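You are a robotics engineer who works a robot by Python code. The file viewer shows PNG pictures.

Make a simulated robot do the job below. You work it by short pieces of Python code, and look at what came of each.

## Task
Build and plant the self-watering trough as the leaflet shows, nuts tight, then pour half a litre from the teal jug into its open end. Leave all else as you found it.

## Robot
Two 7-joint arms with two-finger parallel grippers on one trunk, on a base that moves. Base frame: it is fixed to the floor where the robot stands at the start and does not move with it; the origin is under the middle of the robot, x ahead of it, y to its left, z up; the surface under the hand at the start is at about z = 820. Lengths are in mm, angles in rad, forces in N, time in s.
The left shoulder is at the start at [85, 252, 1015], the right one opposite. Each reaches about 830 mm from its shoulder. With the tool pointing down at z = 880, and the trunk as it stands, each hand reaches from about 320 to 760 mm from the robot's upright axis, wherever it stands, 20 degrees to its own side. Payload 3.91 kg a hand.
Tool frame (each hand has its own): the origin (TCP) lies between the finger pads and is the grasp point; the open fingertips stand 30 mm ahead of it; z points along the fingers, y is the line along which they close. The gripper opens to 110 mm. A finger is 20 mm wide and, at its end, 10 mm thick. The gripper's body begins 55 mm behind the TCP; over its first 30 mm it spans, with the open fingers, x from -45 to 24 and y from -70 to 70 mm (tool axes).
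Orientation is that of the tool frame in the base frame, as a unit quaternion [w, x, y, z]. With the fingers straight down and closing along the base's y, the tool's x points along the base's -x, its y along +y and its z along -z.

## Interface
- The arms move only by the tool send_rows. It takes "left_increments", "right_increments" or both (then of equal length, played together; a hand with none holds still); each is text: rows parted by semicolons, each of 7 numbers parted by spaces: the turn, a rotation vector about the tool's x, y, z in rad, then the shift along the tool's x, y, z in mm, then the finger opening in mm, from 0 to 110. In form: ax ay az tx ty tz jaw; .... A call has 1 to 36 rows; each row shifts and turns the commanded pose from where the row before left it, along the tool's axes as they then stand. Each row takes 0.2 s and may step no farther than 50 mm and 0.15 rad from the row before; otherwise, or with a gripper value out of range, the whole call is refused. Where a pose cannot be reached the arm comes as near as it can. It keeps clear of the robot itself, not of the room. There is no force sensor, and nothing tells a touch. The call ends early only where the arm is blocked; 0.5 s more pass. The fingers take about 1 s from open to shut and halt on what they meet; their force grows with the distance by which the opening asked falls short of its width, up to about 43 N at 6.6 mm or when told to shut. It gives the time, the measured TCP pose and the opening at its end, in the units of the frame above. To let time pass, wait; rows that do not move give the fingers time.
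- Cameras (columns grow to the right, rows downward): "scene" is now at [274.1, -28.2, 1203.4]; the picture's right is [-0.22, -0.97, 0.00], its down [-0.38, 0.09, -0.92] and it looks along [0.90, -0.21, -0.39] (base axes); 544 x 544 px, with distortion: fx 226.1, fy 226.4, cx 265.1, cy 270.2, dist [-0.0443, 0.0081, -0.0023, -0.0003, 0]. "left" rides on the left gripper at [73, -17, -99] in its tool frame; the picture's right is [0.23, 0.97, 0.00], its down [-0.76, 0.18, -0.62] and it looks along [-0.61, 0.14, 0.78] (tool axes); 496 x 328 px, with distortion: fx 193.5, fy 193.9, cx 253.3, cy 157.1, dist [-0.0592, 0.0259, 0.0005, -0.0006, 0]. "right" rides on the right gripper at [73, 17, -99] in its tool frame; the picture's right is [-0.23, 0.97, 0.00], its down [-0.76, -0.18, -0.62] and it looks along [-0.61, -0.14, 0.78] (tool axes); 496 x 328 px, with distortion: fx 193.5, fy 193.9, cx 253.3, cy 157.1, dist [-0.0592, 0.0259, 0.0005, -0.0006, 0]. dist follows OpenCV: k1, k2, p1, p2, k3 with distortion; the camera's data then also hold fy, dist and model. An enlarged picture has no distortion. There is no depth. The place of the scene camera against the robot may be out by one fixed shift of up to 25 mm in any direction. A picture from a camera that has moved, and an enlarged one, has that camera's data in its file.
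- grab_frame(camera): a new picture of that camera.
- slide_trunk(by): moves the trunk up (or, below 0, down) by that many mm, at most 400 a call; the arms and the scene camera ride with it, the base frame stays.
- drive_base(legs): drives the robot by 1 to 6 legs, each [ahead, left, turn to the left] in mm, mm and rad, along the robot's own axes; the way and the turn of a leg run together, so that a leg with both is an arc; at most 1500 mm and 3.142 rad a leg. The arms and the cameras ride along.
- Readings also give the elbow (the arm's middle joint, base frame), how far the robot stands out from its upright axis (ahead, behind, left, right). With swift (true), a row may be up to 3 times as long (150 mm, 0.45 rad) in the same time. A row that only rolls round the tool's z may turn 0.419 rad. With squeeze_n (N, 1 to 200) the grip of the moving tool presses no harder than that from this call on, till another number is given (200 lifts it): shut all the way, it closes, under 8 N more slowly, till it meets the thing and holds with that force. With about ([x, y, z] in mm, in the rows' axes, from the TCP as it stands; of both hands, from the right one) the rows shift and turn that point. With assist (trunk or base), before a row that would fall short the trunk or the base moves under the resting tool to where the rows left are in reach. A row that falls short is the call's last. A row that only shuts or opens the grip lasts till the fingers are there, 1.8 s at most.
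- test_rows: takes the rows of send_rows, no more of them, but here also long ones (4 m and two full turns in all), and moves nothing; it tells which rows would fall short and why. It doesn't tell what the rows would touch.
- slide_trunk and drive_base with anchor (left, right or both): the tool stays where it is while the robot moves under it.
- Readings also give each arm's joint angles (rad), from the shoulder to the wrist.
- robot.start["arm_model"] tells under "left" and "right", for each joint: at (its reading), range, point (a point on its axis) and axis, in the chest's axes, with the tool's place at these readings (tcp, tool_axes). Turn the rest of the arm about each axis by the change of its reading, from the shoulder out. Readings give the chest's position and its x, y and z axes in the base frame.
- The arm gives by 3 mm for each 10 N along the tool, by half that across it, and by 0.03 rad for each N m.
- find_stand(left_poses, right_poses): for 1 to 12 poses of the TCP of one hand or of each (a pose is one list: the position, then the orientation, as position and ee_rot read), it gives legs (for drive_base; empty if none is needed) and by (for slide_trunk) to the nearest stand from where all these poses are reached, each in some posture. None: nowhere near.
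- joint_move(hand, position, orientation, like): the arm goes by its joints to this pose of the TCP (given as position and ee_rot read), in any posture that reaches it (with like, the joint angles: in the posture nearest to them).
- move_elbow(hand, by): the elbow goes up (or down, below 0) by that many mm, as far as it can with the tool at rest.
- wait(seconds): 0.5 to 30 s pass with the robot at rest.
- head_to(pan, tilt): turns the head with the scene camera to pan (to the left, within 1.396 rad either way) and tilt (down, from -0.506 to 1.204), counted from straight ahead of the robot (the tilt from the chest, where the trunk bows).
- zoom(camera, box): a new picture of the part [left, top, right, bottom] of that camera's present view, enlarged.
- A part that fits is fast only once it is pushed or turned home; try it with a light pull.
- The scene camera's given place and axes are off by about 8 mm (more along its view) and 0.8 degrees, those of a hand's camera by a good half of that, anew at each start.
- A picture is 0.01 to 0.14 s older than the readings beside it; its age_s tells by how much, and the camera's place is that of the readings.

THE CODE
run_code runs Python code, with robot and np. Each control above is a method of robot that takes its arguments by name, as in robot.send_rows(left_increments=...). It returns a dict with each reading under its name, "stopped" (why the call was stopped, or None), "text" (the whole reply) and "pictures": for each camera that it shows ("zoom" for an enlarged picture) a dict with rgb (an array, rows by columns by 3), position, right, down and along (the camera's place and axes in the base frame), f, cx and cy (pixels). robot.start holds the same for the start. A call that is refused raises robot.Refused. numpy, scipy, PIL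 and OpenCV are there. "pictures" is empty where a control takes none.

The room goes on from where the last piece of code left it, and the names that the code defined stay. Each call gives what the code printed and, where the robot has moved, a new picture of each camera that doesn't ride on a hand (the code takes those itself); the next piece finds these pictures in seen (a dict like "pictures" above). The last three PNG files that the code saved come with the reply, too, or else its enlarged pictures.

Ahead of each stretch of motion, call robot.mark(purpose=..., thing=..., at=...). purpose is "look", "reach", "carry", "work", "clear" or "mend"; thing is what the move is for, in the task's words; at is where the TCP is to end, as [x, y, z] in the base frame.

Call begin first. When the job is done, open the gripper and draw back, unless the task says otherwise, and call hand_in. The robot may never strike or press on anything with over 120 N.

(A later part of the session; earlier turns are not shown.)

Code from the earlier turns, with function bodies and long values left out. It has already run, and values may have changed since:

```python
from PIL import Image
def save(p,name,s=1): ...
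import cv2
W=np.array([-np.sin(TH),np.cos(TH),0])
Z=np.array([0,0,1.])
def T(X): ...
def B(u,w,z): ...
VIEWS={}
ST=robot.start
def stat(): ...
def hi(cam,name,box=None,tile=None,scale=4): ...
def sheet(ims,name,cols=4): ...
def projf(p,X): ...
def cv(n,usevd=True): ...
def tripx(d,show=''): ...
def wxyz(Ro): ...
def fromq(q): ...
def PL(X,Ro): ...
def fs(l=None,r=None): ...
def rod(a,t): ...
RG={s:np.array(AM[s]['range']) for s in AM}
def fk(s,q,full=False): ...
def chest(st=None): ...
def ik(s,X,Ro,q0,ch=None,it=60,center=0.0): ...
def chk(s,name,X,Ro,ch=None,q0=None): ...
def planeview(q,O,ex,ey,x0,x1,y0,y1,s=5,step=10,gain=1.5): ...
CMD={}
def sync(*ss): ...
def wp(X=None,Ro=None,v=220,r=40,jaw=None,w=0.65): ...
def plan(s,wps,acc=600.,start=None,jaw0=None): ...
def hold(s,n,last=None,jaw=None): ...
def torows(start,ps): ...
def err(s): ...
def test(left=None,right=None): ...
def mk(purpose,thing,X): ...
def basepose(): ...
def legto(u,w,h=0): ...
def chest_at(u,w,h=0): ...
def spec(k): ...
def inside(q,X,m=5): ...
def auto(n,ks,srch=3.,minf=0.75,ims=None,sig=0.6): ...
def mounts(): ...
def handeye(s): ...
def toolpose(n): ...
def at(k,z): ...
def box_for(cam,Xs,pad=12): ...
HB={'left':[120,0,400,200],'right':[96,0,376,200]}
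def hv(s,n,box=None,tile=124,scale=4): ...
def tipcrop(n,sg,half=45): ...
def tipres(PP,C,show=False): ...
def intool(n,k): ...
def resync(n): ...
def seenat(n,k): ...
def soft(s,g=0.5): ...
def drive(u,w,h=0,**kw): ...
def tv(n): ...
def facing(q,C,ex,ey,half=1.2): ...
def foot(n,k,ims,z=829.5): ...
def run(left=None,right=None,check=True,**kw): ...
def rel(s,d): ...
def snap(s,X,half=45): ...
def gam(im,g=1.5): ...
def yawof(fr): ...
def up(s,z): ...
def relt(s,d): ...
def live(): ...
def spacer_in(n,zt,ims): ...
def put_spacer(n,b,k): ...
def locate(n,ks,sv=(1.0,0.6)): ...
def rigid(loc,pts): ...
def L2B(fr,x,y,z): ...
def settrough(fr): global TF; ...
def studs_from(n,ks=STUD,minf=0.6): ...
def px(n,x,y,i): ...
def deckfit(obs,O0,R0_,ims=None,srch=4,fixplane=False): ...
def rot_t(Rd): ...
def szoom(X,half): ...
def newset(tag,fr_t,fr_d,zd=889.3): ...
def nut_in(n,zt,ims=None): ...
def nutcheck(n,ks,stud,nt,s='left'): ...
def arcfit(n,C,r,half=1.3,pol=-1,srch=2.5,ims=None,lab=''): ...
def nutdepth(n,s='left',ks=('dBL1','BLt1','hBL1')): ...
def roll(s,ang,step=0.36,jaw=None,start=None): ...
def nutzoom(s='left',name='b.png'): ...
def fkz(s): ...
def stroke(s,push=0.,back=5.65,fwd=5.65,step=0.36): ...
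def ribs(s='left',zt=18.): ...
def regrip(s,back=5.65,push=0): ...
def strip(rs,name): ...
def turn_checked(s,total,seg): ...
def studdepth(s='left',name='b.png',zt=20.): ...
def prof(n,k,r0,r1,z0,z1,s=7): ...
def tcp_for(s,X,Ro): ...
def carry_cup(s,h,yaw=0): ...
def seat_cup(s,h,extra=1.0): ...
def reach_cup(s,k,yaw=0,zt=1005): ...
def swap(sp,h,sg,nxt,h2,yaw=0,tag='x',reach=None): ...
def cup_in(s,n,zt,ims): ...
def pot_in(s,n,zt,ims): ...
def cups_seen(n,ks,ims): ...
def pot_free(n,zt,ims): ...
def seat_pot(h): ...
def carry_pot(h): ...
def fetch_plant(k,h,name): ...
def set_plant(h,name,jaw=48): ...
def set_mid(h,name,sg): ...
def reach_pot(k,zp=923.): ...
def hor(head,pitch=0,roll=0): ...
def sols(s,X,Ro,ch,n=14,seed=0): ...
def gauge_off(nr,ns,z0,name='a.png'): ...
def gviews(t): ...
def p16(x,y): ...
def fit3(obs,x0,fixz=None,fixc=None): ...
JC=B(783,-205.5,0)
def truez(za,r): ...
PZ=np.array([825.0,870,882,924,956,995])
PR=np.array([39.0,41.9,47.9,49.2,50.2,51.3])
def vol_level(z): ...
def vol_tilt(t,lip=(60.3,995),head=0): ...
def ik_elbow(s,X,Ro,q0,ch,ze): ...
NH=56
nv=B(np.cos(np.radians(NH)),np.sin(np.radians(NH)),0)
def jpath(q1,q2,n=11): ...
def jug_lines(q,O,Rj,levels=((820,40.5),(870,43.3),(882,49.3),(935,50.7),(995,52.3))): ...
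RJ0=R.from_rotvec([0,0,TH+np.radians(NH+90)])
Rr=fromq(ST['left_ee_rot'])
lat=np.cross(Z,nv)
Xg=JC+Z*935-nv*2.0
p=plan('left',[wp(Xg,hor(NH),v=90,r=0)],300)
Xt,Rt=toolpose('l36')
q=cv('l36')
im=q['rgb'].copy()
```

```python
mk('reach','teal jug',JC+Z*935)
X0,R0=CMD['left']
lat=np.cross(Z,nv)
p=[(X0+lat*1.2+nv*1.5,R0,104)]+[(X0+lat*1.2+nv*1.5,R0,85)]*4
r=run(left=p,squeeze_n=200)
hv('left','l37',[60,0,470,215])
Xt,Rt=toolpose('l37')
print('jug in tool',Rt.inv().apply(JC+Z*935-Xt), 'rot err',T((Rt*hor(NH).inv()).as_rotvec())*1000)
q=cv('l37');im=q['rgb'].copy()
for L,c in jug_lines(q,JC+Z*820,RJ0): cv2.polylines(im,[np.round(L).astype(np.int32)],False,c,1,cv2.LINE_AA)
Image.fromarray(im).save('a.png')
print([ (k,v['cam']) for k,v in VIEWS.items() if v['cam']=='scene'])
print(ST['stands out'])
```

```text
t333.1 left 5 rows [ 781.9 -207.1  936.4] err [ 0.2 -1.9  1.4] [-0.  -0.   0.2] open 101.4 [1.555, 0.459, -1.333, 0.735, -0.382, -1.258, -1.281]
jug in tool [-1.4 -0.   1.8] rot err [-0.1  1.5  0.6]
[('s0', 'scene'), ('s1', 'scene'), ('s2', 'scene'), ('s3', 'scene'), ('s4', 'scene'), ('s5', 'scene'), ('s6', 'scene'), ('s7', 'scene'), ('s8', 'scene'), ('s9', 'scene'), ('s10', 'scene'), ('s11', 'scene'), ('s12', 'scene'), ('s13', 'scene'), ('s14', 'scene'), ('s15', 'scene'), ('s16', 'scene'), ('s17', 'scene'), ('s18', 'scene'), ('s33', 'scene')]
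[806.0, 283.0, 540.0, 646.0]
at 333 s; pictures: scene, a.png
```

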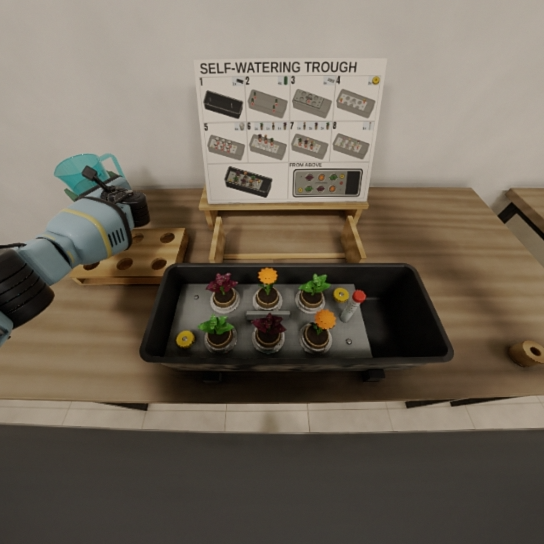

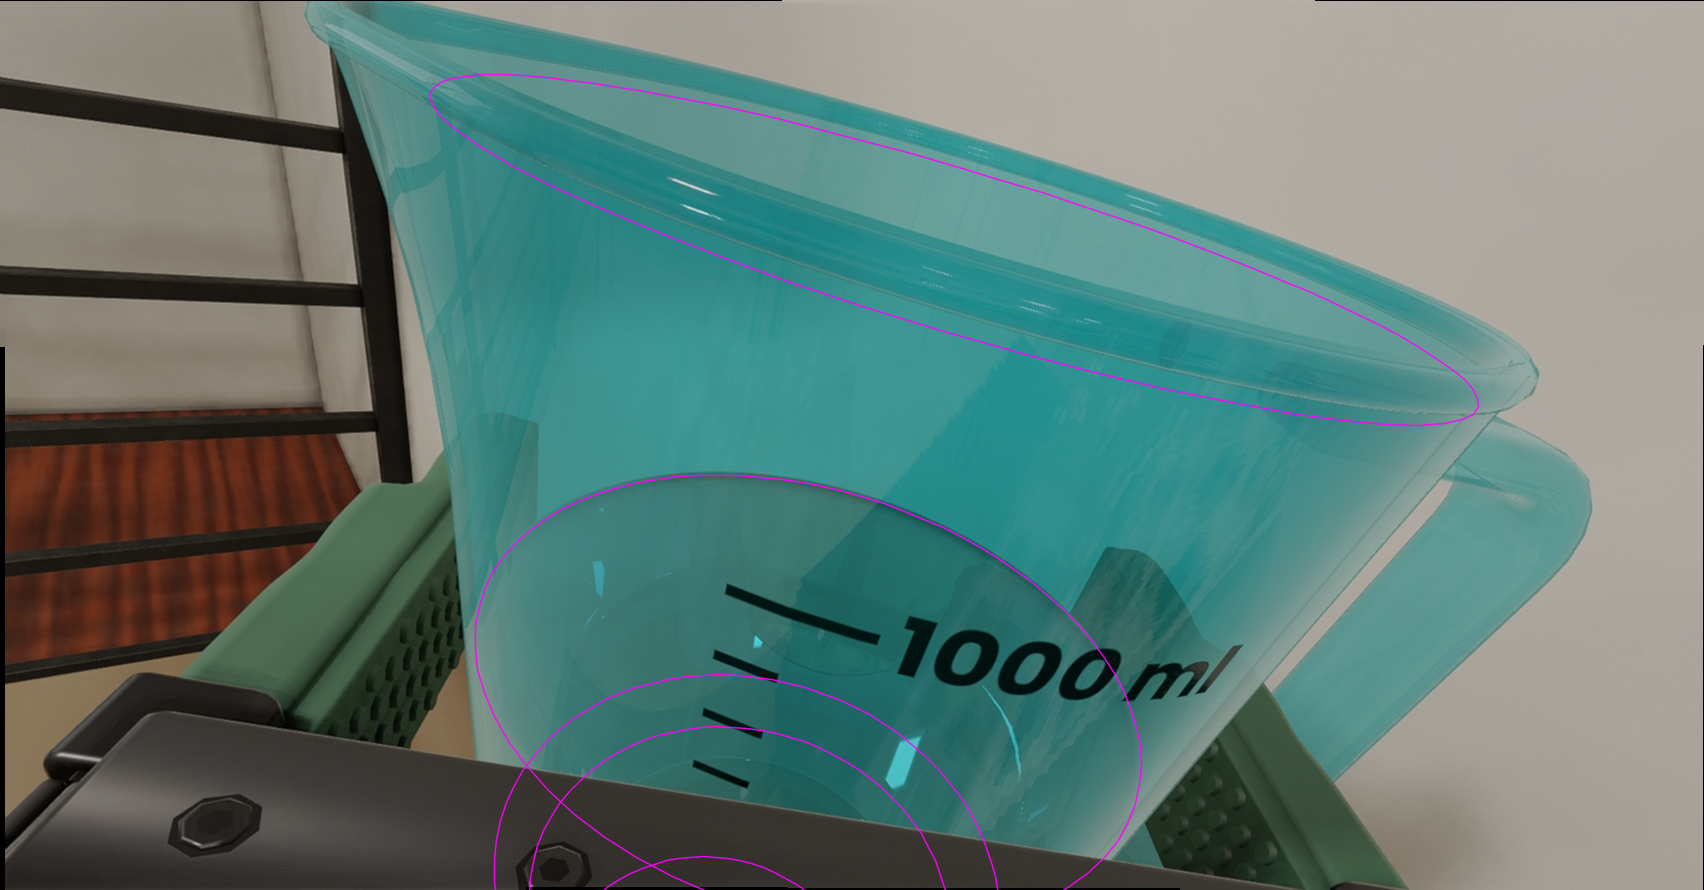

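```python
GR_read=(np.array(ST['left_position']),fromq(ST['left_ee_rot']));GR_cmd=CMD['left'];GR_base=basepose();GR_q=list(ST['left_joint angles'])
JT=Rt.inv().apply(JC+Z*820-Xt);JR=Rt.inv()*RJ0
print(JT,JR.as_matrix())
ims=[]
for k in ['s0','s1','s2','s3']:
    p=VIEWS[k];print(k,p['rgb'].shape,T(p['position']),T(p['along']))
    ims.append(cv2.resize(p['rgb'],(800,800),interpolation=cv2.INTER_AREA))
sheet(ims,'a.png',2)
for k,v in VIEWS.items():
    if v['cam']=='scene': print(k,v['rgb'].shape,T(v['position']),np.round(T(v['along'])*100))
```

```text
[-116.4    0.1    1.9] [[-0. -0.  1.]
 [-1. -0. -0.]
 [ 0. -1. -0.]]
s0 (1609, 1787, 3) [ 257.3  -98.6 1203.4] [ 0.8 -0.4 -0.4]
s1 (1736, 2332, 3) [ 218.8 -751.2 1188.9] [ 0.8 -0.2 -0.5]
s2 (1125, 2304, 3) [ 147.8 -719.4 1293.1] [ 0.6  0.  -0.8]
s3 (1043, 2319, 3) [ 335.7 -758.3 1291.5] [ 0.6  0.  -0.8]
s0 (1609, 1787, 3) [ 257.3  -98.6 1203.4] [ 81. -43. -39.]
s1 (1736, 2332, 3) [ 218.8 -751.2 1188.9] [ 84. -22. -49.]
s2 (1125, 2304, 3) [ 147.8 -719.4 1293.1] [ 58.   0. -81.]
s3 (1043, 2319, 3) [ 335.7 -758.3 1291.5] [ 58.   0. -81.]
s4 (765, 1456, 3) [ 242.1 -682.2 1292.8] [ 58.   0. -81.]
s5 (1035, 2112, 3) [ 242.4 -682.2 1292.3] [ 58.   0. -81.]
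s6 (806, 1456, 3) [ 243.8 -682.5 1289.4] [ 58.   0. -81.]
s7 (584, 1457, 3) [ 243.6 -682.6 1290.2] [ 58.   0. -81.]
s8 (873, 1869, 3) [ 240.7 -682.4 1296.5] [ 58.   0. -81.]
s9 (663, 1869, 3) [ 242.9 -682.2 1291.3] [ 58.   0. -81.]
s10 (663, 1869, 3) [ 243.  -682.2 1291.3] [ 58.   0. -81.]
s11 (663, 1869, 3) [ 244.7 -682.4 1287.5] [ 58.   0. -81.]
s12 (663, 1869, 3) [ 242.8 -682.3 1291.3] [ 58.   0. -81.]
s13 (663, 1869, 3) [ 242.4 -688.  1291.7] [ 58.   0. -81.]
s14 (1077, 1061, 3) [ 240.6 -688.2 1295.5] [ 58.   0. -81.]
s15 (559, 1111, 3) [ 242.4 -688.1 1291.3] [ 58.   0. -81.]
s16 (773, 775, 3) [ 243.3 -688.2 1289.6] [ 58.   0. -81.]
s17 (596, 1412, 3) [ 243.3 -688.2 1289.6] [ 58.   0. -81.]
s18 (747, 745, 3) [ 244.2 -688.1 1287.9] [ 58.   0. -81.]
s33 (544, 544, 3) [ 244.2 -688.2 1287.9] [ 58.   0. -81.]
at 333 s; pictures: a.png
```

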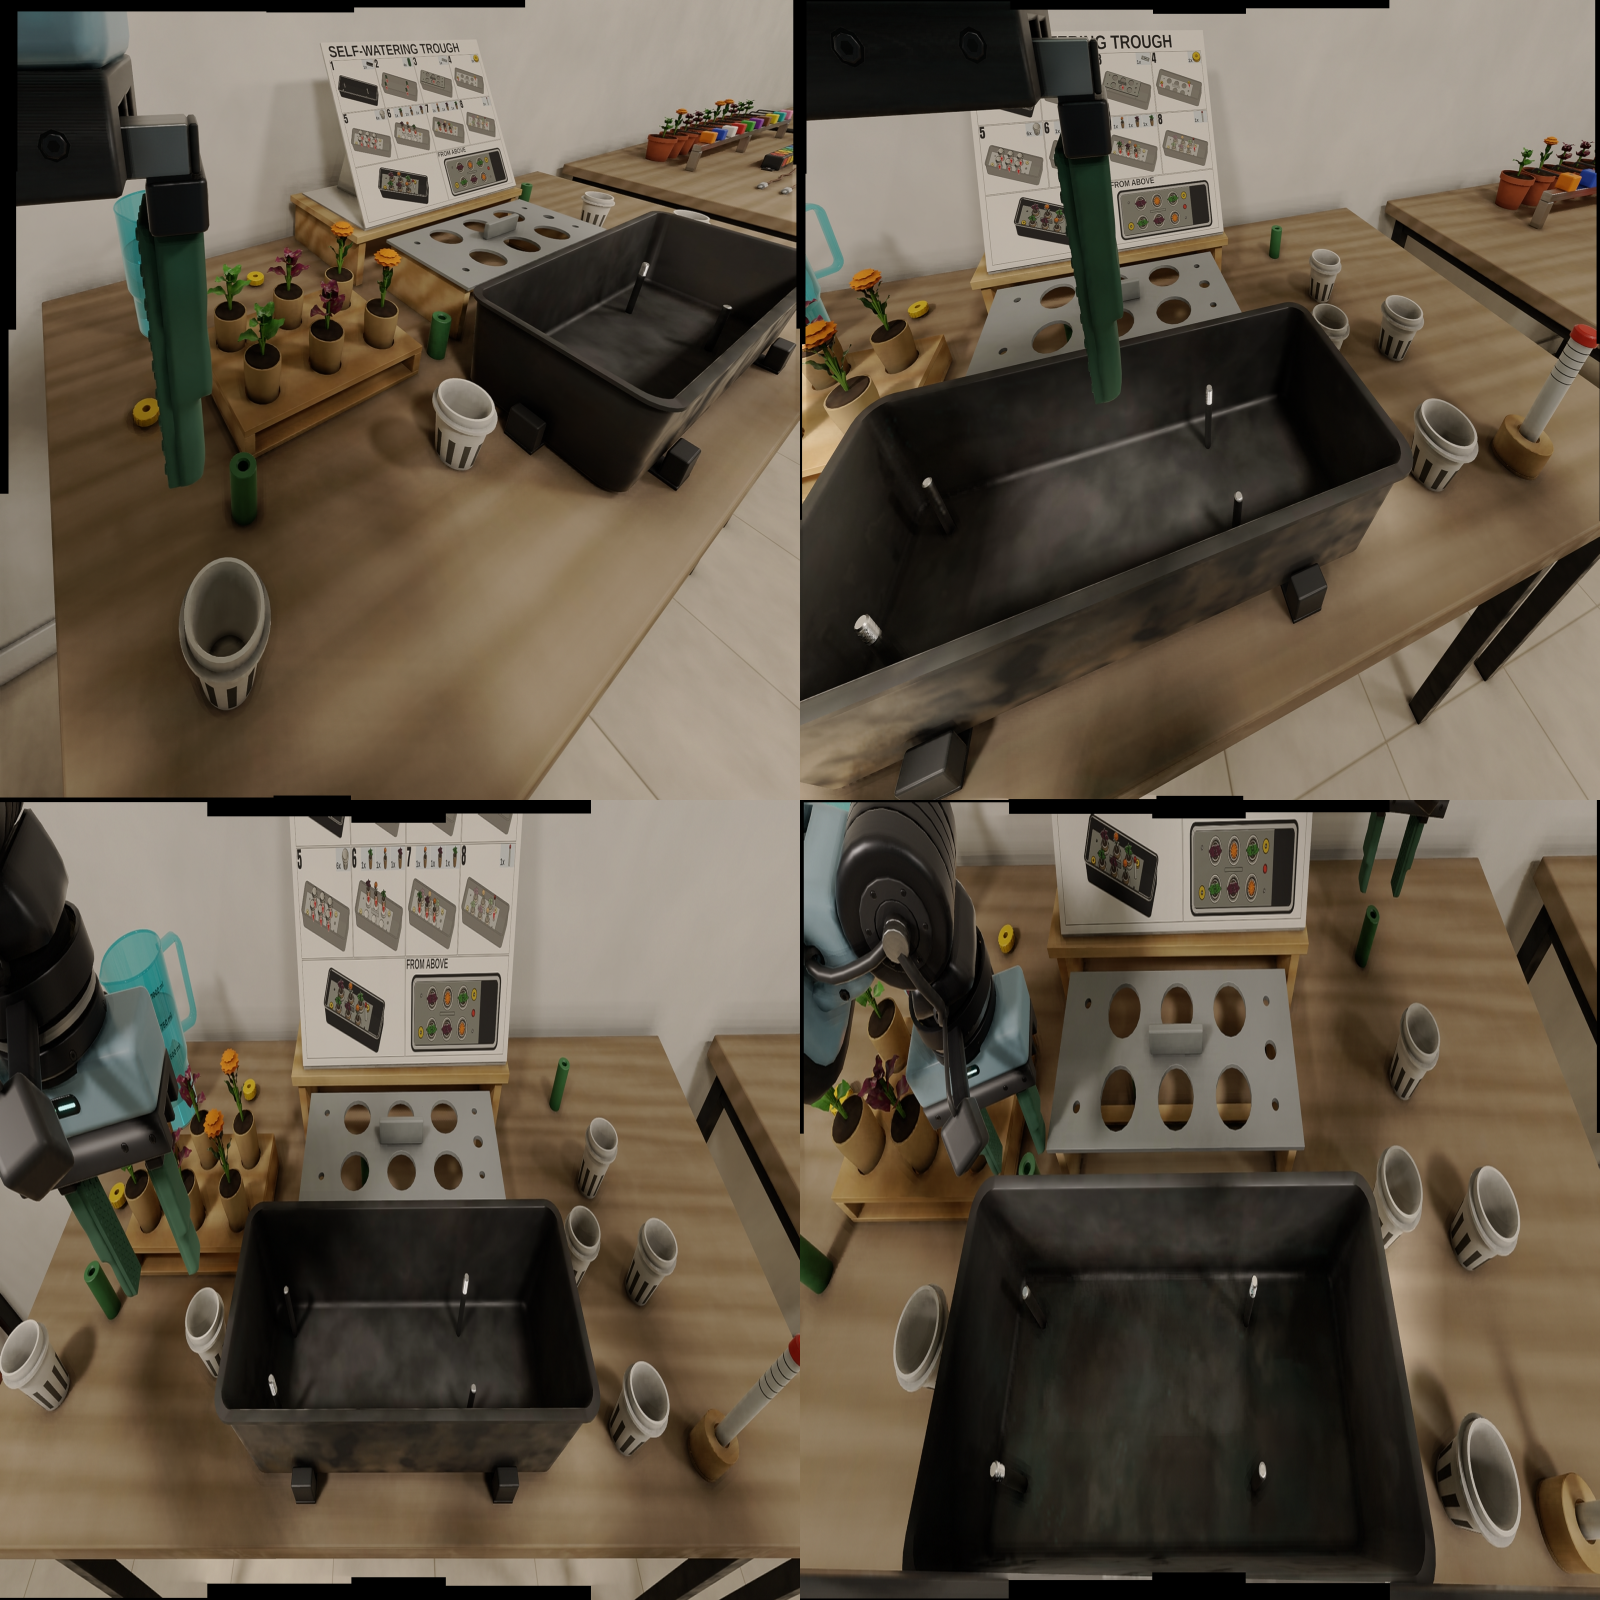

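```python
print(RG['left'].T)
q0=np.array(ST['left_joint angles'])
for (bu,bw,hd) in [(-100,-1150,0),(-100,-1100,0),(-80,-1100,-5),(-80,-1050,-10),(-60,-1150,0),(-120,-1150,0),(-100,-1200,0),(-100,-1200,5)]:
    ch=chest_at(bu,bw);q=np.array([1.67,.69,-1.32,2.39,-.18,-1.66,-1.78]);out=[]
    for (X,ro) in [(B(413,-1070,1130),0),(B(413,-1070,1030),0),(B(413,-1033,1012),45),(B(413,-1023,1012),76)]:
        q,e,el=ik('left',X,hor(hd,0,ro),q,ch)
        m=np.minimum(q-RG['left'][:,0],RG['left'][:,1]-q)
        out.append((round(e,1),int(m.argmin())+1,round(m.min(),2),np.round(T(el))))
    print(bu,bw,hd,np.round(q,2).tolist(),out)
# clearance in the (w,z) section
def body_pts(ro):
    c,s=np.cos(np.radians(ro)),np.sin(np.radians(ro))
    def poly(P):
        P=np.array(P,float);return np.vstack([np.linspace(P[i],P[(i+1)%len(P)],30) for i in range(len(P))])
    jug=poly([(40.5,-116.4),(43.3,-66),(49.3,-54),(51.5,20),(62,61),(-53,61),(-98,45),(-98,-45),(-49,-54),(-40.5,-116.4)])
    grip=poly([(70,-45),(70,24),(-70,24),(-70,-45)])
    f=lambda P:np.c_[P[:,0]*c+P[:,1]*s,-P[:,0]*s+P[:,1]*c]
    return f(jug),f(grip),f(np.array([[61,60.]]))[0]
def clear(w,z,ro):
    j,g,l=body_pts(ro)
    d=lambda P:np.hypot(np.maximum(-989-(P[:,0]+w),0),np.maximum(P[:,1]+z-939,0)).min()
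    return round(d(j),1),round(d(g),1),l+[w,z]
for w,z,ro in [(-1070,1040,0),(-1055,1030,20),(-1042,1022,32),(-1035,1016,42),(-1031,1014,50),(-1028,1014,60),(-1024,1015,70),(-1020,1017,77)]: print(w,z,ro,clear(w,z,ro))
```

```text
[[-1.2 -0.4 -2.6  0.  -2.9 -2.  -3. ]
 [ 3.   2.6  2.6  2.5  2.9  2.   3. ]]
-100 -1150 0 [1.15, 0.6, -1.19, 2.25, -0.6, -1.43, -0.52] [(np.float64(0.0), 4, np.float64(0.23), array([ 251., -769., 1066.])), (np.float64(0.0), 4, np.float64(0.31), array([ 227., -762., 1017.])), (np.float64(0.0), 4, np.float64(0.28), array([ 179., -730.,  971.])), (np.float64(0.0), 4, np.float64(0.26), array([ 154., -730.,  946.]))]
-100 -1100 0 [1.17, 0.44, -1.23, 2.17, -0.65, -1.49, -0.57] [(np.float64(0.0), 6, np.float64(0.2), array([ 267., -772., 1064.])), (np.float64(0.0), 6, np.float64(0.27), array([ 246., -763., 1015.])), (np.float64(0.0), 4, np.float64(0.37), array([ 200., -729.,  961.])), (np.float64(0.0), 4, np.float64(0.35), array([ 173., -729.,  932.]))]
-80 -1100 -5 [1.15, 0.5, -1.24, 2.25, -0.63, -1.43, -0.57] [(np.float64(0.0), 6, np.float64(0.23), array([ 283., -758., 1063.])), (np.float64(0.0), 6, np.float64(0.32), array([ 260., -747., 1013.])), (np.float64(0.0), 4, np.float64(0.28), array([ 211., -712.,  961.])), (np.float64(0.0), 4, np.float64(0.26), array([ 183., -711.,  933.]))]
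-80 -1050 -10 [1.15, 0.39, -1.25, 2.18, -0.63, -1.37, -0.61] [(np.float64(0.0), 6, np.float64(0.3), array([ 291., -743., 1063.])), (np.float64(0.0), 6, np.float64(0.38), array([ 270., -732., 1013.])), (np.float64(0.0), 4, np.float64(0.35), array([ 222., -697.,  955.])), (np.float64(0.0), 4, np.float64(0.33), array([ 193., -696.,  923.]))]
-60 -1150 0 [1.15, 0.62, -1.27, 2.36, -0.66, -1.54, -0.52] [(np.float64(0.0), 6, np.float64(0.11), array([ 293., -777., 1062.])), (np.float64(0.0), 4, np.float64(0.2), array([ 267., -765., 1013.])), (np.float64(0.0), 4, np.float64(0.17), array([ 215., -728.,  969.])), (np.float64(0.0), 4, np.float64(0.15), array([ 189., -724.,  945.]))]
-120 -1150 0 [1.16, 0.59, -1.15, 2.19, -0.58, -1.37, -0.53] [(np.float64(0.0), 4, np.float64(0.29), array([ 231., -768., 1068.])), (np.float64(0.0), 4, np.float64(0.37), array([ 209., -762., 1019.])), (np.float64(0.0), 4, np.float64(0.34), array([ 162., -733.,  972.])), (np.float64(0.0), 4, np.float64(0.32), array([ 138., -734.,  946.]))]
-100 -1200 0 [1.13, 0.77, -1.15, 2.31, -0.56, -1.35, -0.45] [(np.float64(0.0), 4, np.float64(0.14), array([ 224., -767., 1071.])), (np.float64(0.0), 4, np.float64(0.23), array([ 200., -762., 1022.])), (np.float64(0.0), 4, np.float64(0.21), array([ 151., -734.,  987.])), (np.float64(0.0), 4, np.float64(0.21), array([ 130., -732.,  967.]))]
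-100 -1200 5 [1.15, 0.72, -1.17, 2.29, -0.59, -1.46, -0.47] [(np.float64(0.0), 4, np.float64(0.17), array([ 234., -784., 1068.])), (np.float64(0.0), 4, np.float64(0.26), array([ 210., -778., 1020.])), (np.float64(0.0), 4, np.float64(0.23), array([ 162., -749.,  982.])), (np.float64(0.0), 4, np.float64(0.22), array([ 140., -747.,  961.]))]
-1070 1040 0 (np.float64(39.6), np.float64(57.1), array([-1009.,  1100.]))
-1055 1030 20 (np.float64(44.7), np.float64(29.3), array([-977.2, 1065.5]))
-1042 1022 32 (np.float64(39.3), np.float64(18.9), array([-958.5, 1040.6]))
-1035 1016 42 (np.float64(35.6), np.float64(15.7), array([-949.5, 1019.8]))
-1031 1014 50 (np.float64(34.0), np.float64(14.5), array([-945.8, 1005.8]))
-1028 1014 60 (np.float64(33.6), np.float64(14.5), array([-945.5,  991.2]))
-1024 1015 70 (np.float64(32.3), np.float64(13.4), array([-946.8,  978.2]))
-1020 1017 77 (np.float64(31.3), np.float64(13.0), array([-947.8,  971.1]))
at 333 s; pictures: none, as the robot has not moved
```

```python
PS=(-110,-1130)
(bu,bw),bh=basepose()
Xc=B(bu+413-PS[0],bw-1075-PS[1],1140)
X0,R0=CMD['left']
p=plan('left',[wp(X0+Z*40,hor(NH),v=90,r=20),wp(X0+Z*150-nv*40-W*40,hor(NH-6),v=170,r=110),wp(Xc,hor(0),v=190,r=0,w=0.45)],250)
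q=np.array(ST['left_joint angles'])
for X,Ro,j in p[::2]:
    q,e,el=ik('left',X,Ro,q);print(np.round(T(X)),np.round(T(el)),np.round(q,2).tolist(),round(e,1))
print(len(p),test(left=p))
```

```text
[ 782. -205.  943.] [ 384. -312. 1031.] [1.56, 0.47, -1.33, 0.75, -0.38, -1.26, -1.29] 0.0
[ 781. -208.  976.] [ 381. -294. 1043.] [1.59, 0.53, -1.31, 0.88, -0.35, -1.31, -1.37] 0.0
[ 772. -237. 1022.] [ 375. -273. 1058.] [1.63, 0.6, -1.3, 1.11, -0.31, -1.42, -1.48] 0.0
[ 757. -279. 1070.] [ 371. -259. 1072.] [1.67, 0.65, -1.28, 1.34, -0.28, -1.51, -1.59] 0.0
[ 727. -339. 1094.] [ 365. -249. 1076.] [1.67, 0.68, -1.28, 1.6, -0.25, -1.6, -1.66] 0.0
[ 693. -404. 1104.] [ 365. -249. 1074.] [1.67, 0.68, -1.29, 1.82, -0.25, -1.65, -1.69] 0.0
[ 659. -468. 1114.] [ 372. -260. 1072.] [1.67, 0.64, -1.31, 1.98, -0.24, -1.7, -1.73] 0.0
[ 625. -533. 1124.] [ 384. -282. 1071.] [1.69, 0.57, -1.33, 2.1, -0.23, -1.73, -1.77] 0.0
[ 592. -595. 1134.] [ 399. -312. 1071.] [1.7, 0.47, -1.34, 2.18, -0.22, -1.75, -1.8] 0.0
[ 573. -631. 1139.] [ 407. -333. 1072.] [1.71, 0.4, -1.35, 2.2, -0.21, -1.76, -1.81] 0.0
20 every row is in reach
at 333 s; pictures: scene
```

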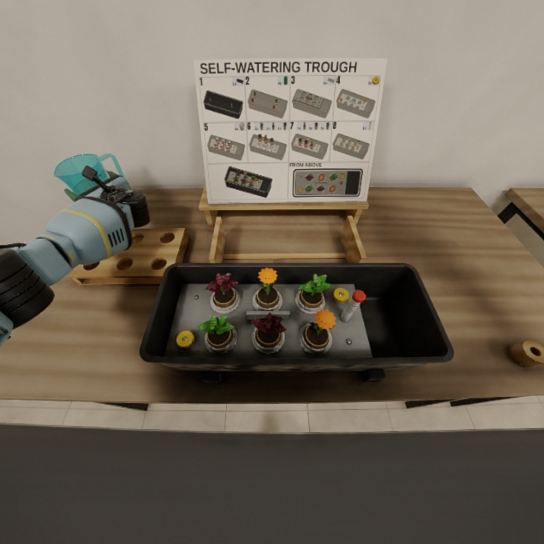

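```python
mk('carry','teal jug',B(413,-1075,1140))
r=run(left=p)
stat()
hv('left','l38',[60,0,470,215])
q=tv('l38');im=q['rgb'].copy()
for L,c in jug_lines(q,JT,JR): cv2.polylines(im,[np.round(L).astype(np.int32)],False,c,1,cv2.LINE_AA)
Image.fromarray(im).save('a.png')
Xt,Rt=toolpose('l38');print(T(Xt),T((Rt*hor(0).inv()).as_rotvec())*1000)
```

```text
t337.5 left 20 rows [ 569.5 -639.1 1139.7] err [-0.1 -2.4 -0.3] [ 1.4 -0.2 -4. ] open 101.4 [1.733, 0.387, -1.375, 2.206, -0.195, -1.77, -1.798]
t 337.5 stop None base [  46.6 -691.7] 0.0015 trunk [-419.0, 95.0] chest [  85.3 -686.8 1164.7]
  left [ 569.5 -639.1 1139.7] [-0.092, 0.701, 0.091, 0.701] 101.4 [1.733, 0.387, -1.375, 2.206, -0.195, -1.77, -1.798] elb [ 413.1 -338.7 1076.3]
  right [  431.7 -1131.7  1084. ] [0.0, -0.132, 0.991, 0.002] 39.8 [2.107, 1.443, -1.309, 1.998, 1.742, -1.892, 0.583] elb [  174.7 -1264.8  1170.4]
[ 569.2 -638.8 1139.7] [ 1.7  0.2 -3.4]
at 338 s; pictures: scene, a.png
```

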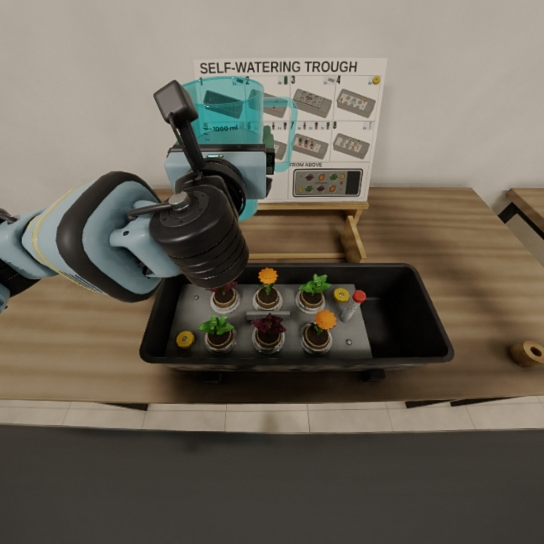

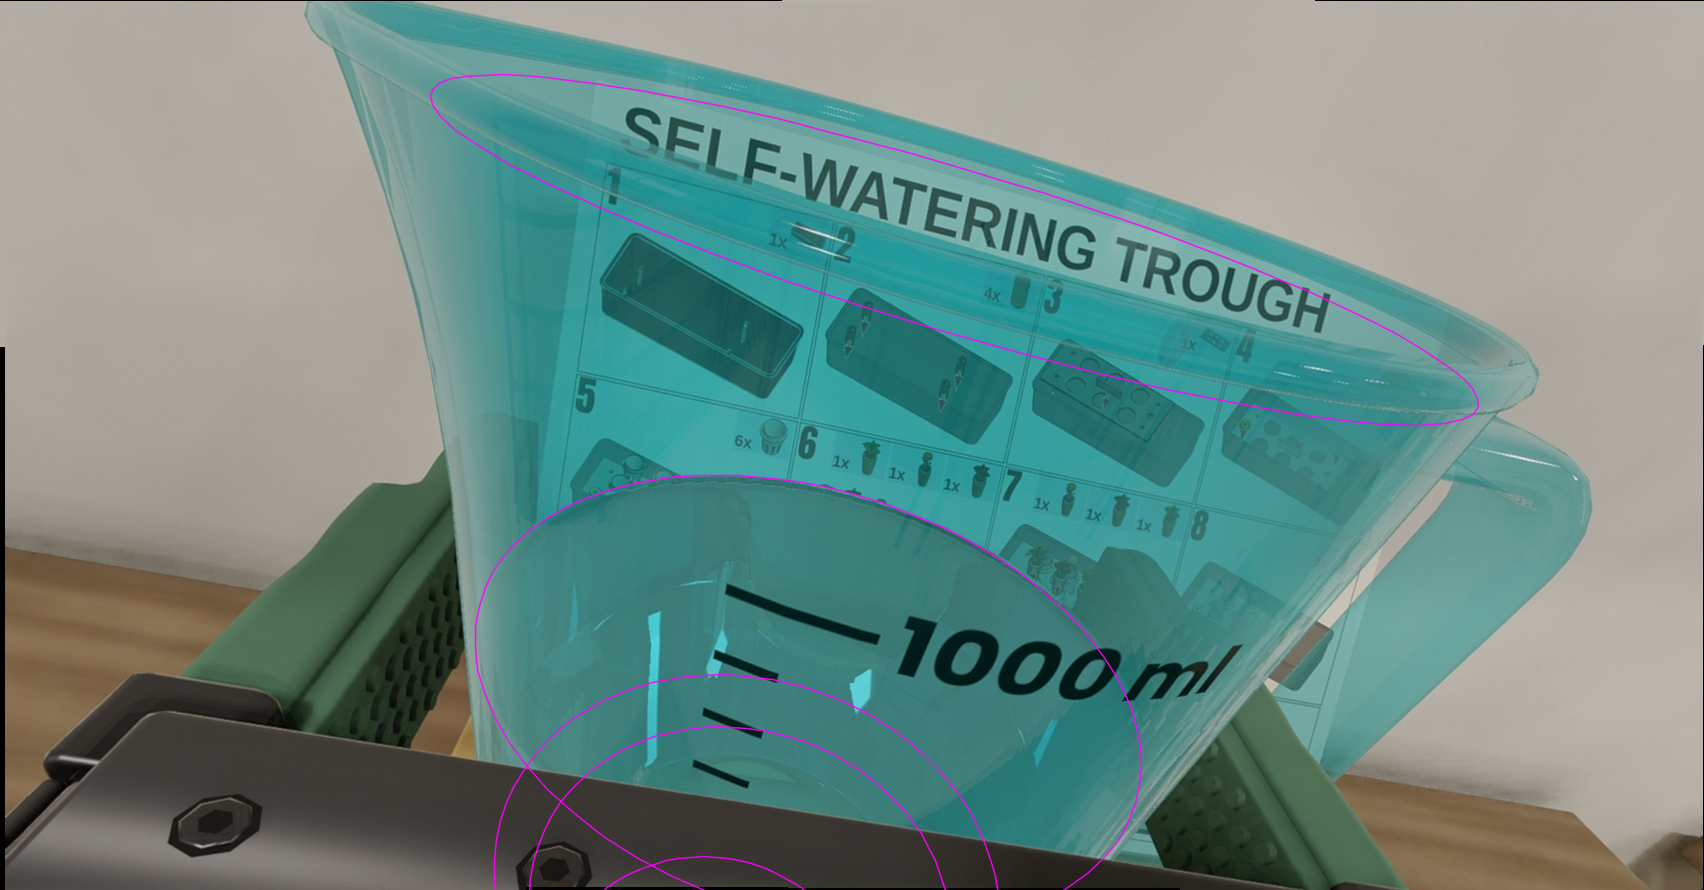

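```python
mk('carry','teal jug',B(413,-1075,1140))
r=drive(*PS)
hv('left','l39',[60,0,470,215])
q=tv('l39');im=q['rgb'].copy()
for L,c in jug_lines(q,JT,JR): cv2.polylines(im,[np.round(L).astype(np.int32)],False,c,1,cv2.LINE_AA)
Image.fromarray(im).save('a.png')
p=hi('scene','s40',[20,40,420,400])
save(p,'b.png')
```

```text
t 342.2 stop None base [ -110.4 -1124.3] -0.0025 trunk [-419.0, 96.0] chest [  -70.8 -1121.8  1163.6]
  left [  414.  -1073.2  1138.3] [-0.091, 0.701, 0.091, 0.701] 101.4 [1.733, 0.389, -1.375, 2.206, -0.195, -1.77, -1.796] elb [ 257.4 -769.6 1078.2]
  right [  273.5 -1566.8  1084. ] [0.0, -0.13, 0.992, 0.002] 39.8 [2.107, 1.443, -1.309, 1.998, 1.742, -1.892, 0.583] elb [   12.5 -1701.1  1173.1]
left (array([ 1.2, -1.9, -1.7]), array([ 0. ,  0. , -1.4]))
right (array([ 2.4, -2.7, -0.7]), array([ 2.8, -0.4,  0.7]))
at 342 s; pictures: scene, a.png, b.png
```

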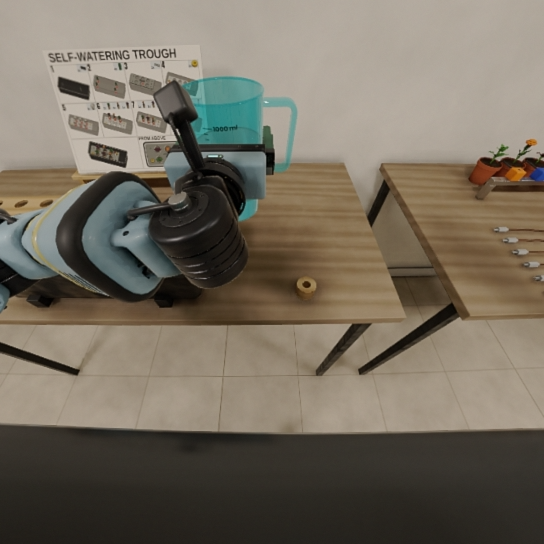

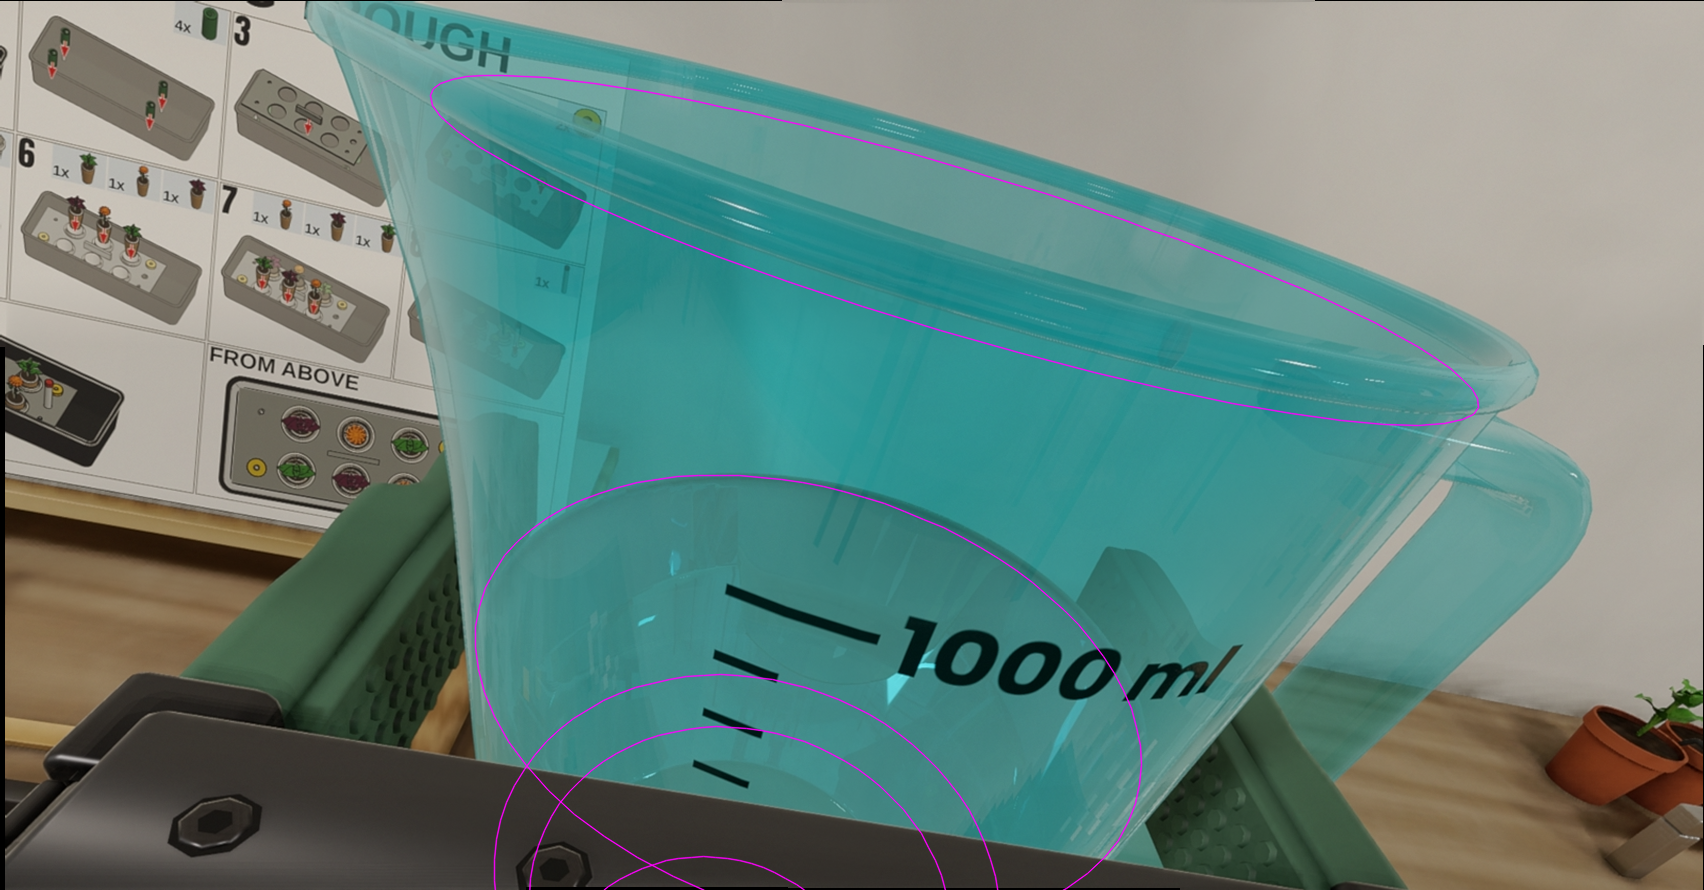

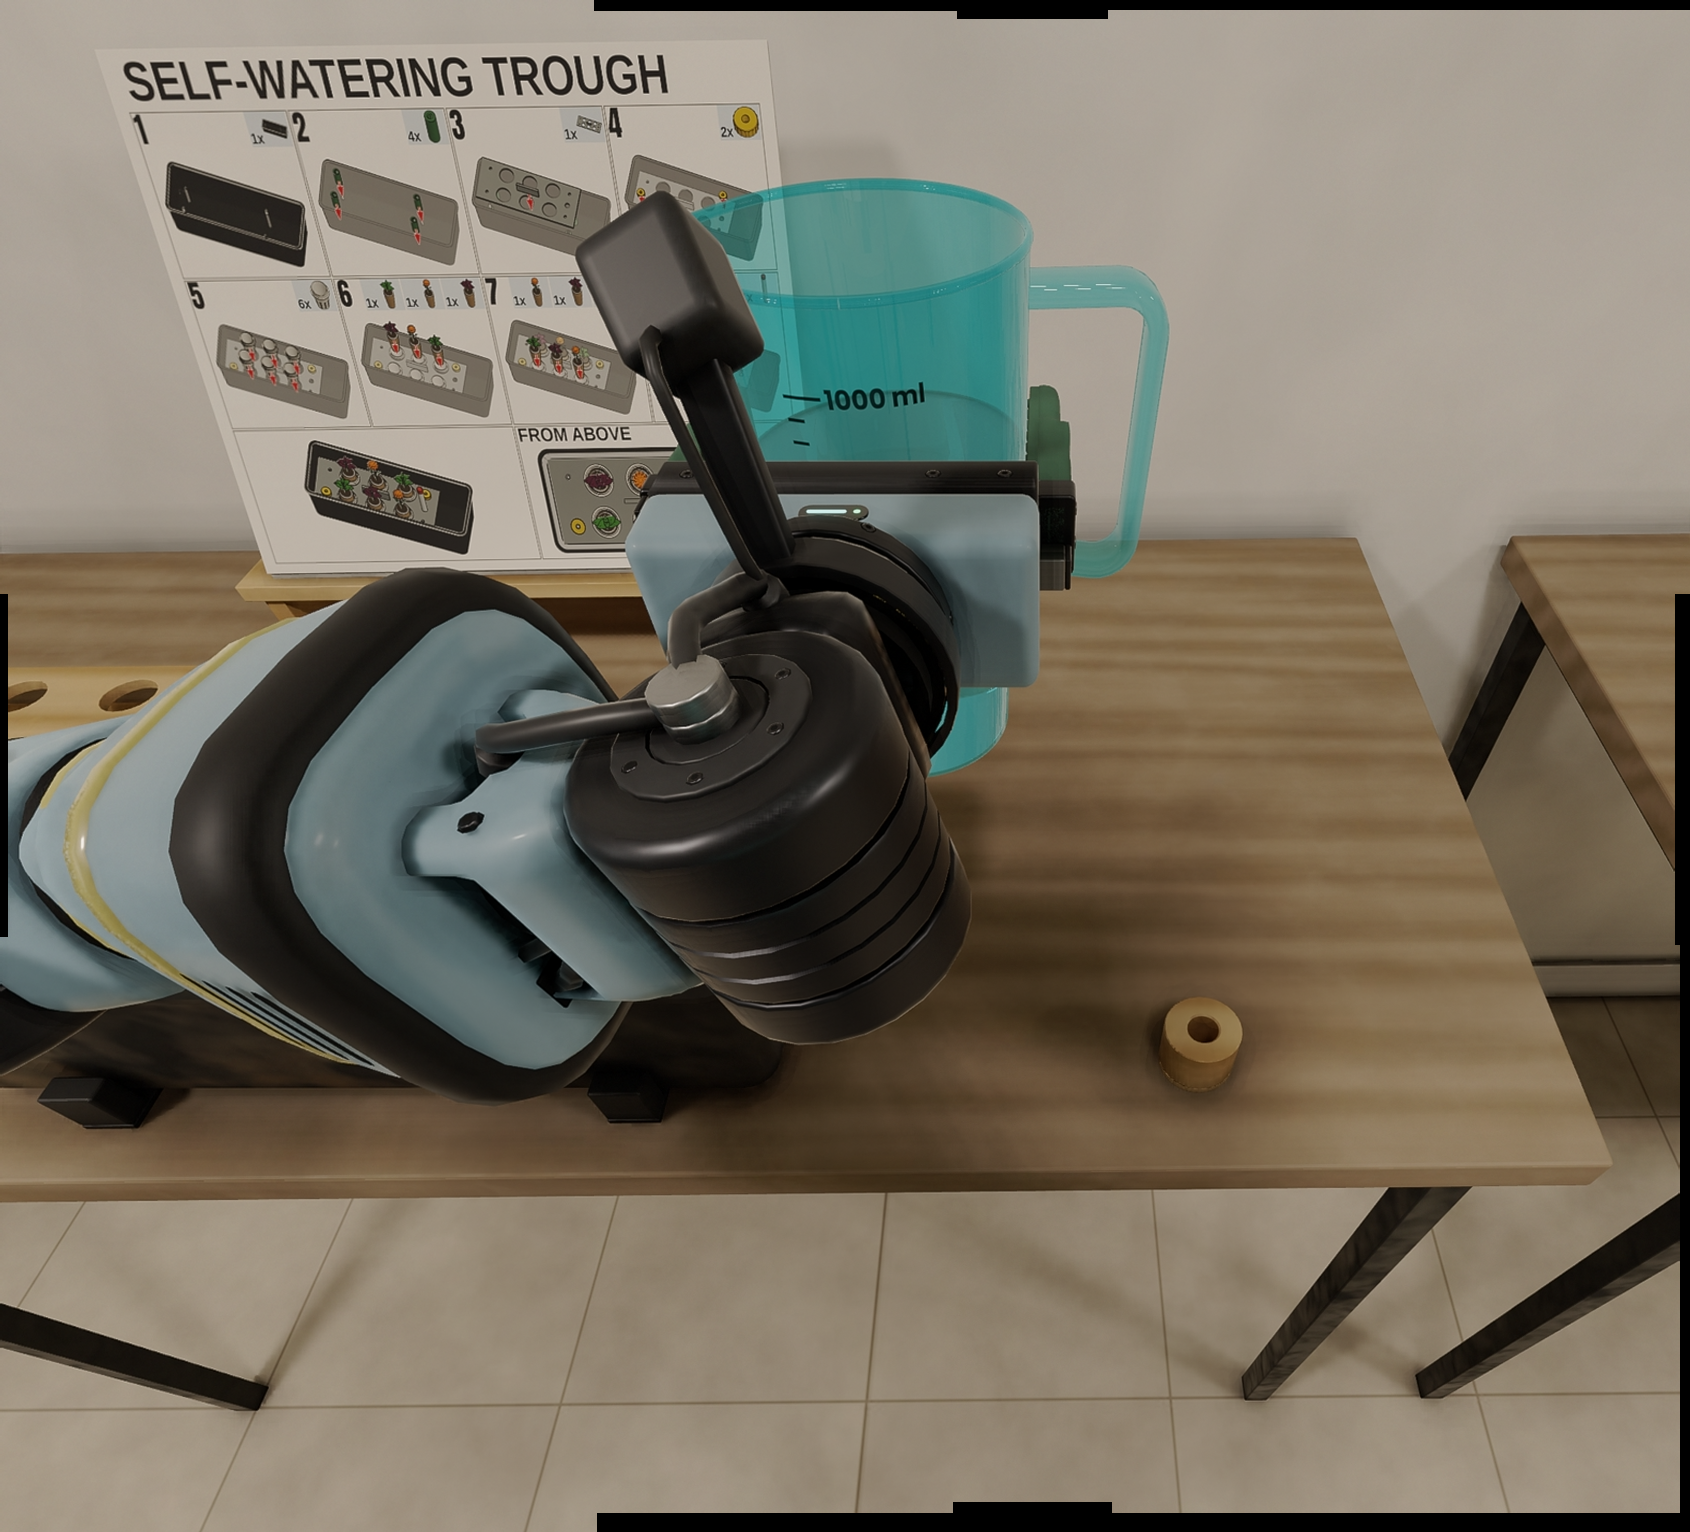

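```python
POUR=np.array([(0,-1072,1075),(8,-1067,1050),(20,-1055,1033),(32,-1042,1024),(42,-1035,1019),(50,-1031,1017),(60,-1028,1017),(70,-1024,1018),(77,-1020,1020)],float)
def pp(ro): return B(413,np.interp(ro,POUR[:,0],POUR[:,1]),np.interp(ro,POUR[:,0],POUR[:,2])),hor(0,0,ro)
p=plan('left',[wp(*pp(0),v=130,r=20,w=0.4),wp(*pp(8),v=110,r=10,w=0.4),wp(*pp(20),v=100,r=8,w=0.35),wp(*pp(32),v=80,r=5,w=0.3),wp(*pp(39),v=60,r=0,w=0.2)],200)
q=np.array(ST['left_joint angles']);co,cR=chest()
for X,Ro,j in p+[(*pp(a),85) for a in (50,60,70,76)]:
    q,e,el=ik('left',X,Ro,q);pts=fk('left',q,True)[2]
    print(np.round(T(X)),round(np.degrees((Ro*hor(0).inv()).magnitude()),1),'el',np.round(T(el)),'wr',np.round(T(co+cR@pts[5])),np.round(q,2).tolist(),round(e,1))
print(len(p),test(left=p+[(*pp(a),85) for a in range(42,77,3)]))
```

```text
[  413. -1072.  1132.] 0.2 el [ 256. -770. 1072.] wr [  223. -1071.  1132.] [1.72, 0.39, -1.38, 2.21, -0.21, -1.77, -1.79] 0.0
[  413. -1072.  1118.] 0.2 el [ 254. -769. 1065.] wr [  223. -1072.  1118.] [1.7, 0.4, -1.41, 2.21, -0.24, -1.76, -1.77] 0.0
[  413. -1072.  1097.] 0.1 el [ 250. -767. 1054.] wr [  223. -1072.  1097.] [1.67, 0.4, -1.45, 2.2, -0.29, -1.75, -1.74] 0.0
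[  413. -1071.  1073.] 1.5 el [ 244. -765. 1040.] wr [  223. -1071.  1073.] [1.62, 0.41, -1.48, 2.18, -0.35, -1.73, -1.69] 0.0
[  413. -1068.  1057.] 5.9 el [ 237. -762. 1026.] wr [  223. -1068.  1057.] [1.58, 0.42, -1.49, 2.17, -0.4, -1.71, -1.6] 0.0
[  413. -1065.  1047.] 10.0 el [ 231. -758. 1017.] wr [  223. -1065.  1047.] [1.54, 0.43, -1.48, 2.17, -0.43, -1.69, -1.53] 0.0
[  413. -1061.  1042.] 13.9 el [ 226. -754. 1010.] wr [  223. -1061.  1042.] [1.51, 0.45, -1.47, 2.17, -0.45, -1.67, -1.47] 0.0
[  413. -1057.  1036.] 17.8 el [ 221. -750. 1004.] wr [  223. -1057.  1036.] [1.49, 0.46, -1.46, 2.17, -0.47, -1.65, -1.41] 0.0
[  413. -1054.  1032.] 21.3 el [ 217. -747.  999.] wr [  223. -1054.  1032.] [1.46, 0.47, -1.45, 2.17, -0.48, -1.64, -1.35] 0.0
[  413. -1050.  1030.] 24.6 el [ 213. -744.  994.] wr [  223. -1050.  1030.] [1.44, 0.48, -1.44, 2.17, -0.5, -1.62, -1.3] 0.0
[  413. -1046.  1027.] 27.9 el [ 208. -740.  990.] wr [  223. -1046.  1027.] [1.42, 0.49, -1.42, 2.18, -0.51, -1.61, -1.25] 0.0
[  413. -1043.  1025.] 31.2 el [ 204. -737.  986.] wr [  223. -1043.  1025.] [1.4, 0.5, -1.41, 2.18, -0.52, -1.6, -1.2] 0.0
[  413. -1041.  1023.] 33.6 el [ 202. -736.  984.] wr [  223. -1041.  1023.] [1.39, 0.51, -1.4, 2.18, -0.52, -1.59, -1.16] 0.0
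[  413. -1039.  1022.] 35.8 el [ 199. -734.  981.] wr [  223. -1039.  1022.] [1.38, 0.51, -1.39, 2.18, -0.53, -1.58, -1.13] 0.0
[  413. -1038.  1021.] 37.9 el [ 197. -733.  979.] wr [  223. -1038.  1021.] [1.37, 0.51, -1.38, 2.18, -0.54, -1.57, -1.1] 0.0
[  413. -1037.  1020.] 39.0 el [ 196. -733.  977.] wr [  223. -1037.  1021.] [1.36, 0.51, -1.38, 2.18, -0.54, -1.57, -1.08] 0.0
[  413. -1031.  1017.] 50.0 el [ 185. -729.  966.] wr [  223. -1031.  1017.] [1.31, 0.53, -1.33, 2.19, -0.56, -1.53, -0.92] 0.0
[  413. -1028.  1017.] 60.0 el [ 177. -729.  957.] wr [  223. -1028.  1017.] [1.26, 0.52, -1.28, 2.2, -0.58, -1.5, -0.78] 0.0
[  413. -1024.  1018.] 70.0 el [ 169. -728.  948.] wr [  223. -1024.  1018.] [1.22, 0.53, -1.23, 2.2, -0.59, -1.48, -0.64] 0.0
[  413. -1021.  1020.] 76.0 el [ 164. -727.  944.] wr [  223. -1021.  1020.] [1.19, 0.53, -1.2, 2.21, -0.59, -1.46, -0.55] 0.0
16 every row is in reach
at 342 s; pictures: scene
```

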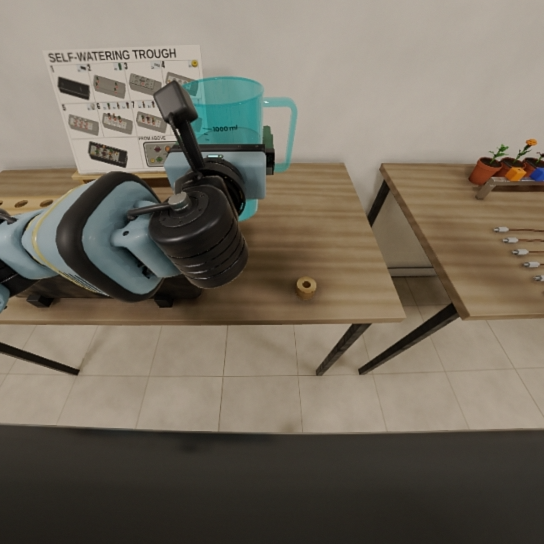

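```python
mk('work','teal jug',pp(69)[0])
r=run(left=p)
stat()
hv('left','l40',[0,0,496,260])
def showjug(n,name,extra=[]):
    q=cv(n);im=q['rgb'].copy();Xt,Rt=(np.array(q['st']['left_position']),fromq(q['st']['left_ee_rot'])) if q['cam']!='left' else toolpose(n)
    for L,c in jug_lines(q,Xt+Rt.apply(JT),Rt*JR): cv2.polylines(im,[np.round(L).astype(np.int32)],False,c,1,cv2.LINE_AA)
    for P,c in extra: cv2.polylines(im,[np.round(projf(q,P)).astype(np.int32)],False,c,1,cv2.LINE_AA)
    Image.fromarray(im).save(name)
RIM=np.array([B(326,-878,939),B(326,-980,939),B(501,-980,939),B(501,-878,939)])
Xt,Rt=toolpose('l40');lip=Xt+Rt.apply(JT)+(Rt*JR).apply([61,0,176])
print('tool',T(Xt),'lip?',T(lip),(Rt*JR).as_matrix(),T((Rt*hor(0,0,39).inv()).as_rotvec())*1000)
showjug('l40','a.png',[(RIM,(255,255,0))])
hi('scene','s41',[60,90,380,340])
showjug('s41','b.png',[(RIM,(255,255,0))])
```

```text
t346.4 left 16 rows [  413.1 -1037.3  1022.2] err [ 0.1 -0.2  1.7] [ 4.5  2.1 -1.1] open 101.4 [1.363, 0.511, -1.379, 2.182, -0.539, -1.564, -1.084]
t 346.4 stop None base [ -110.5 -1124.3] -0.0025 trunk [-419.0, 96.0] chest [  -71.5 -1119.9  1164.5]
  left [  413.1 -1037.3  1022.2] [0.145, 0.631, 0.32, 0.691] 101.4 [1.363, 0.511, -1.379, 2.182, -0.539, -1.564, -1.084] elb [ 195.9 -733.4  977.9]
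  right [  273.5 -1566.5  1084.2] [0.0, -0.13, 0.992, 0.002] 39.8 [2.108, 1.443, -1.309, 1.998, 1.742, -1.894, 0.583] elb [   11.8 -1701.5  1168.5]
tool [  413.  -1037.2  1022.1] lip? [ 415.  -952.4 1030.2] [[-0.2 -1.  -0.2]
 [ 0.8 -0.3  0.6]
 [-0.6  0.   0.8]] [ 4.1  1.5 -2.6]
at 347 s; pictures: scene, b.png
```

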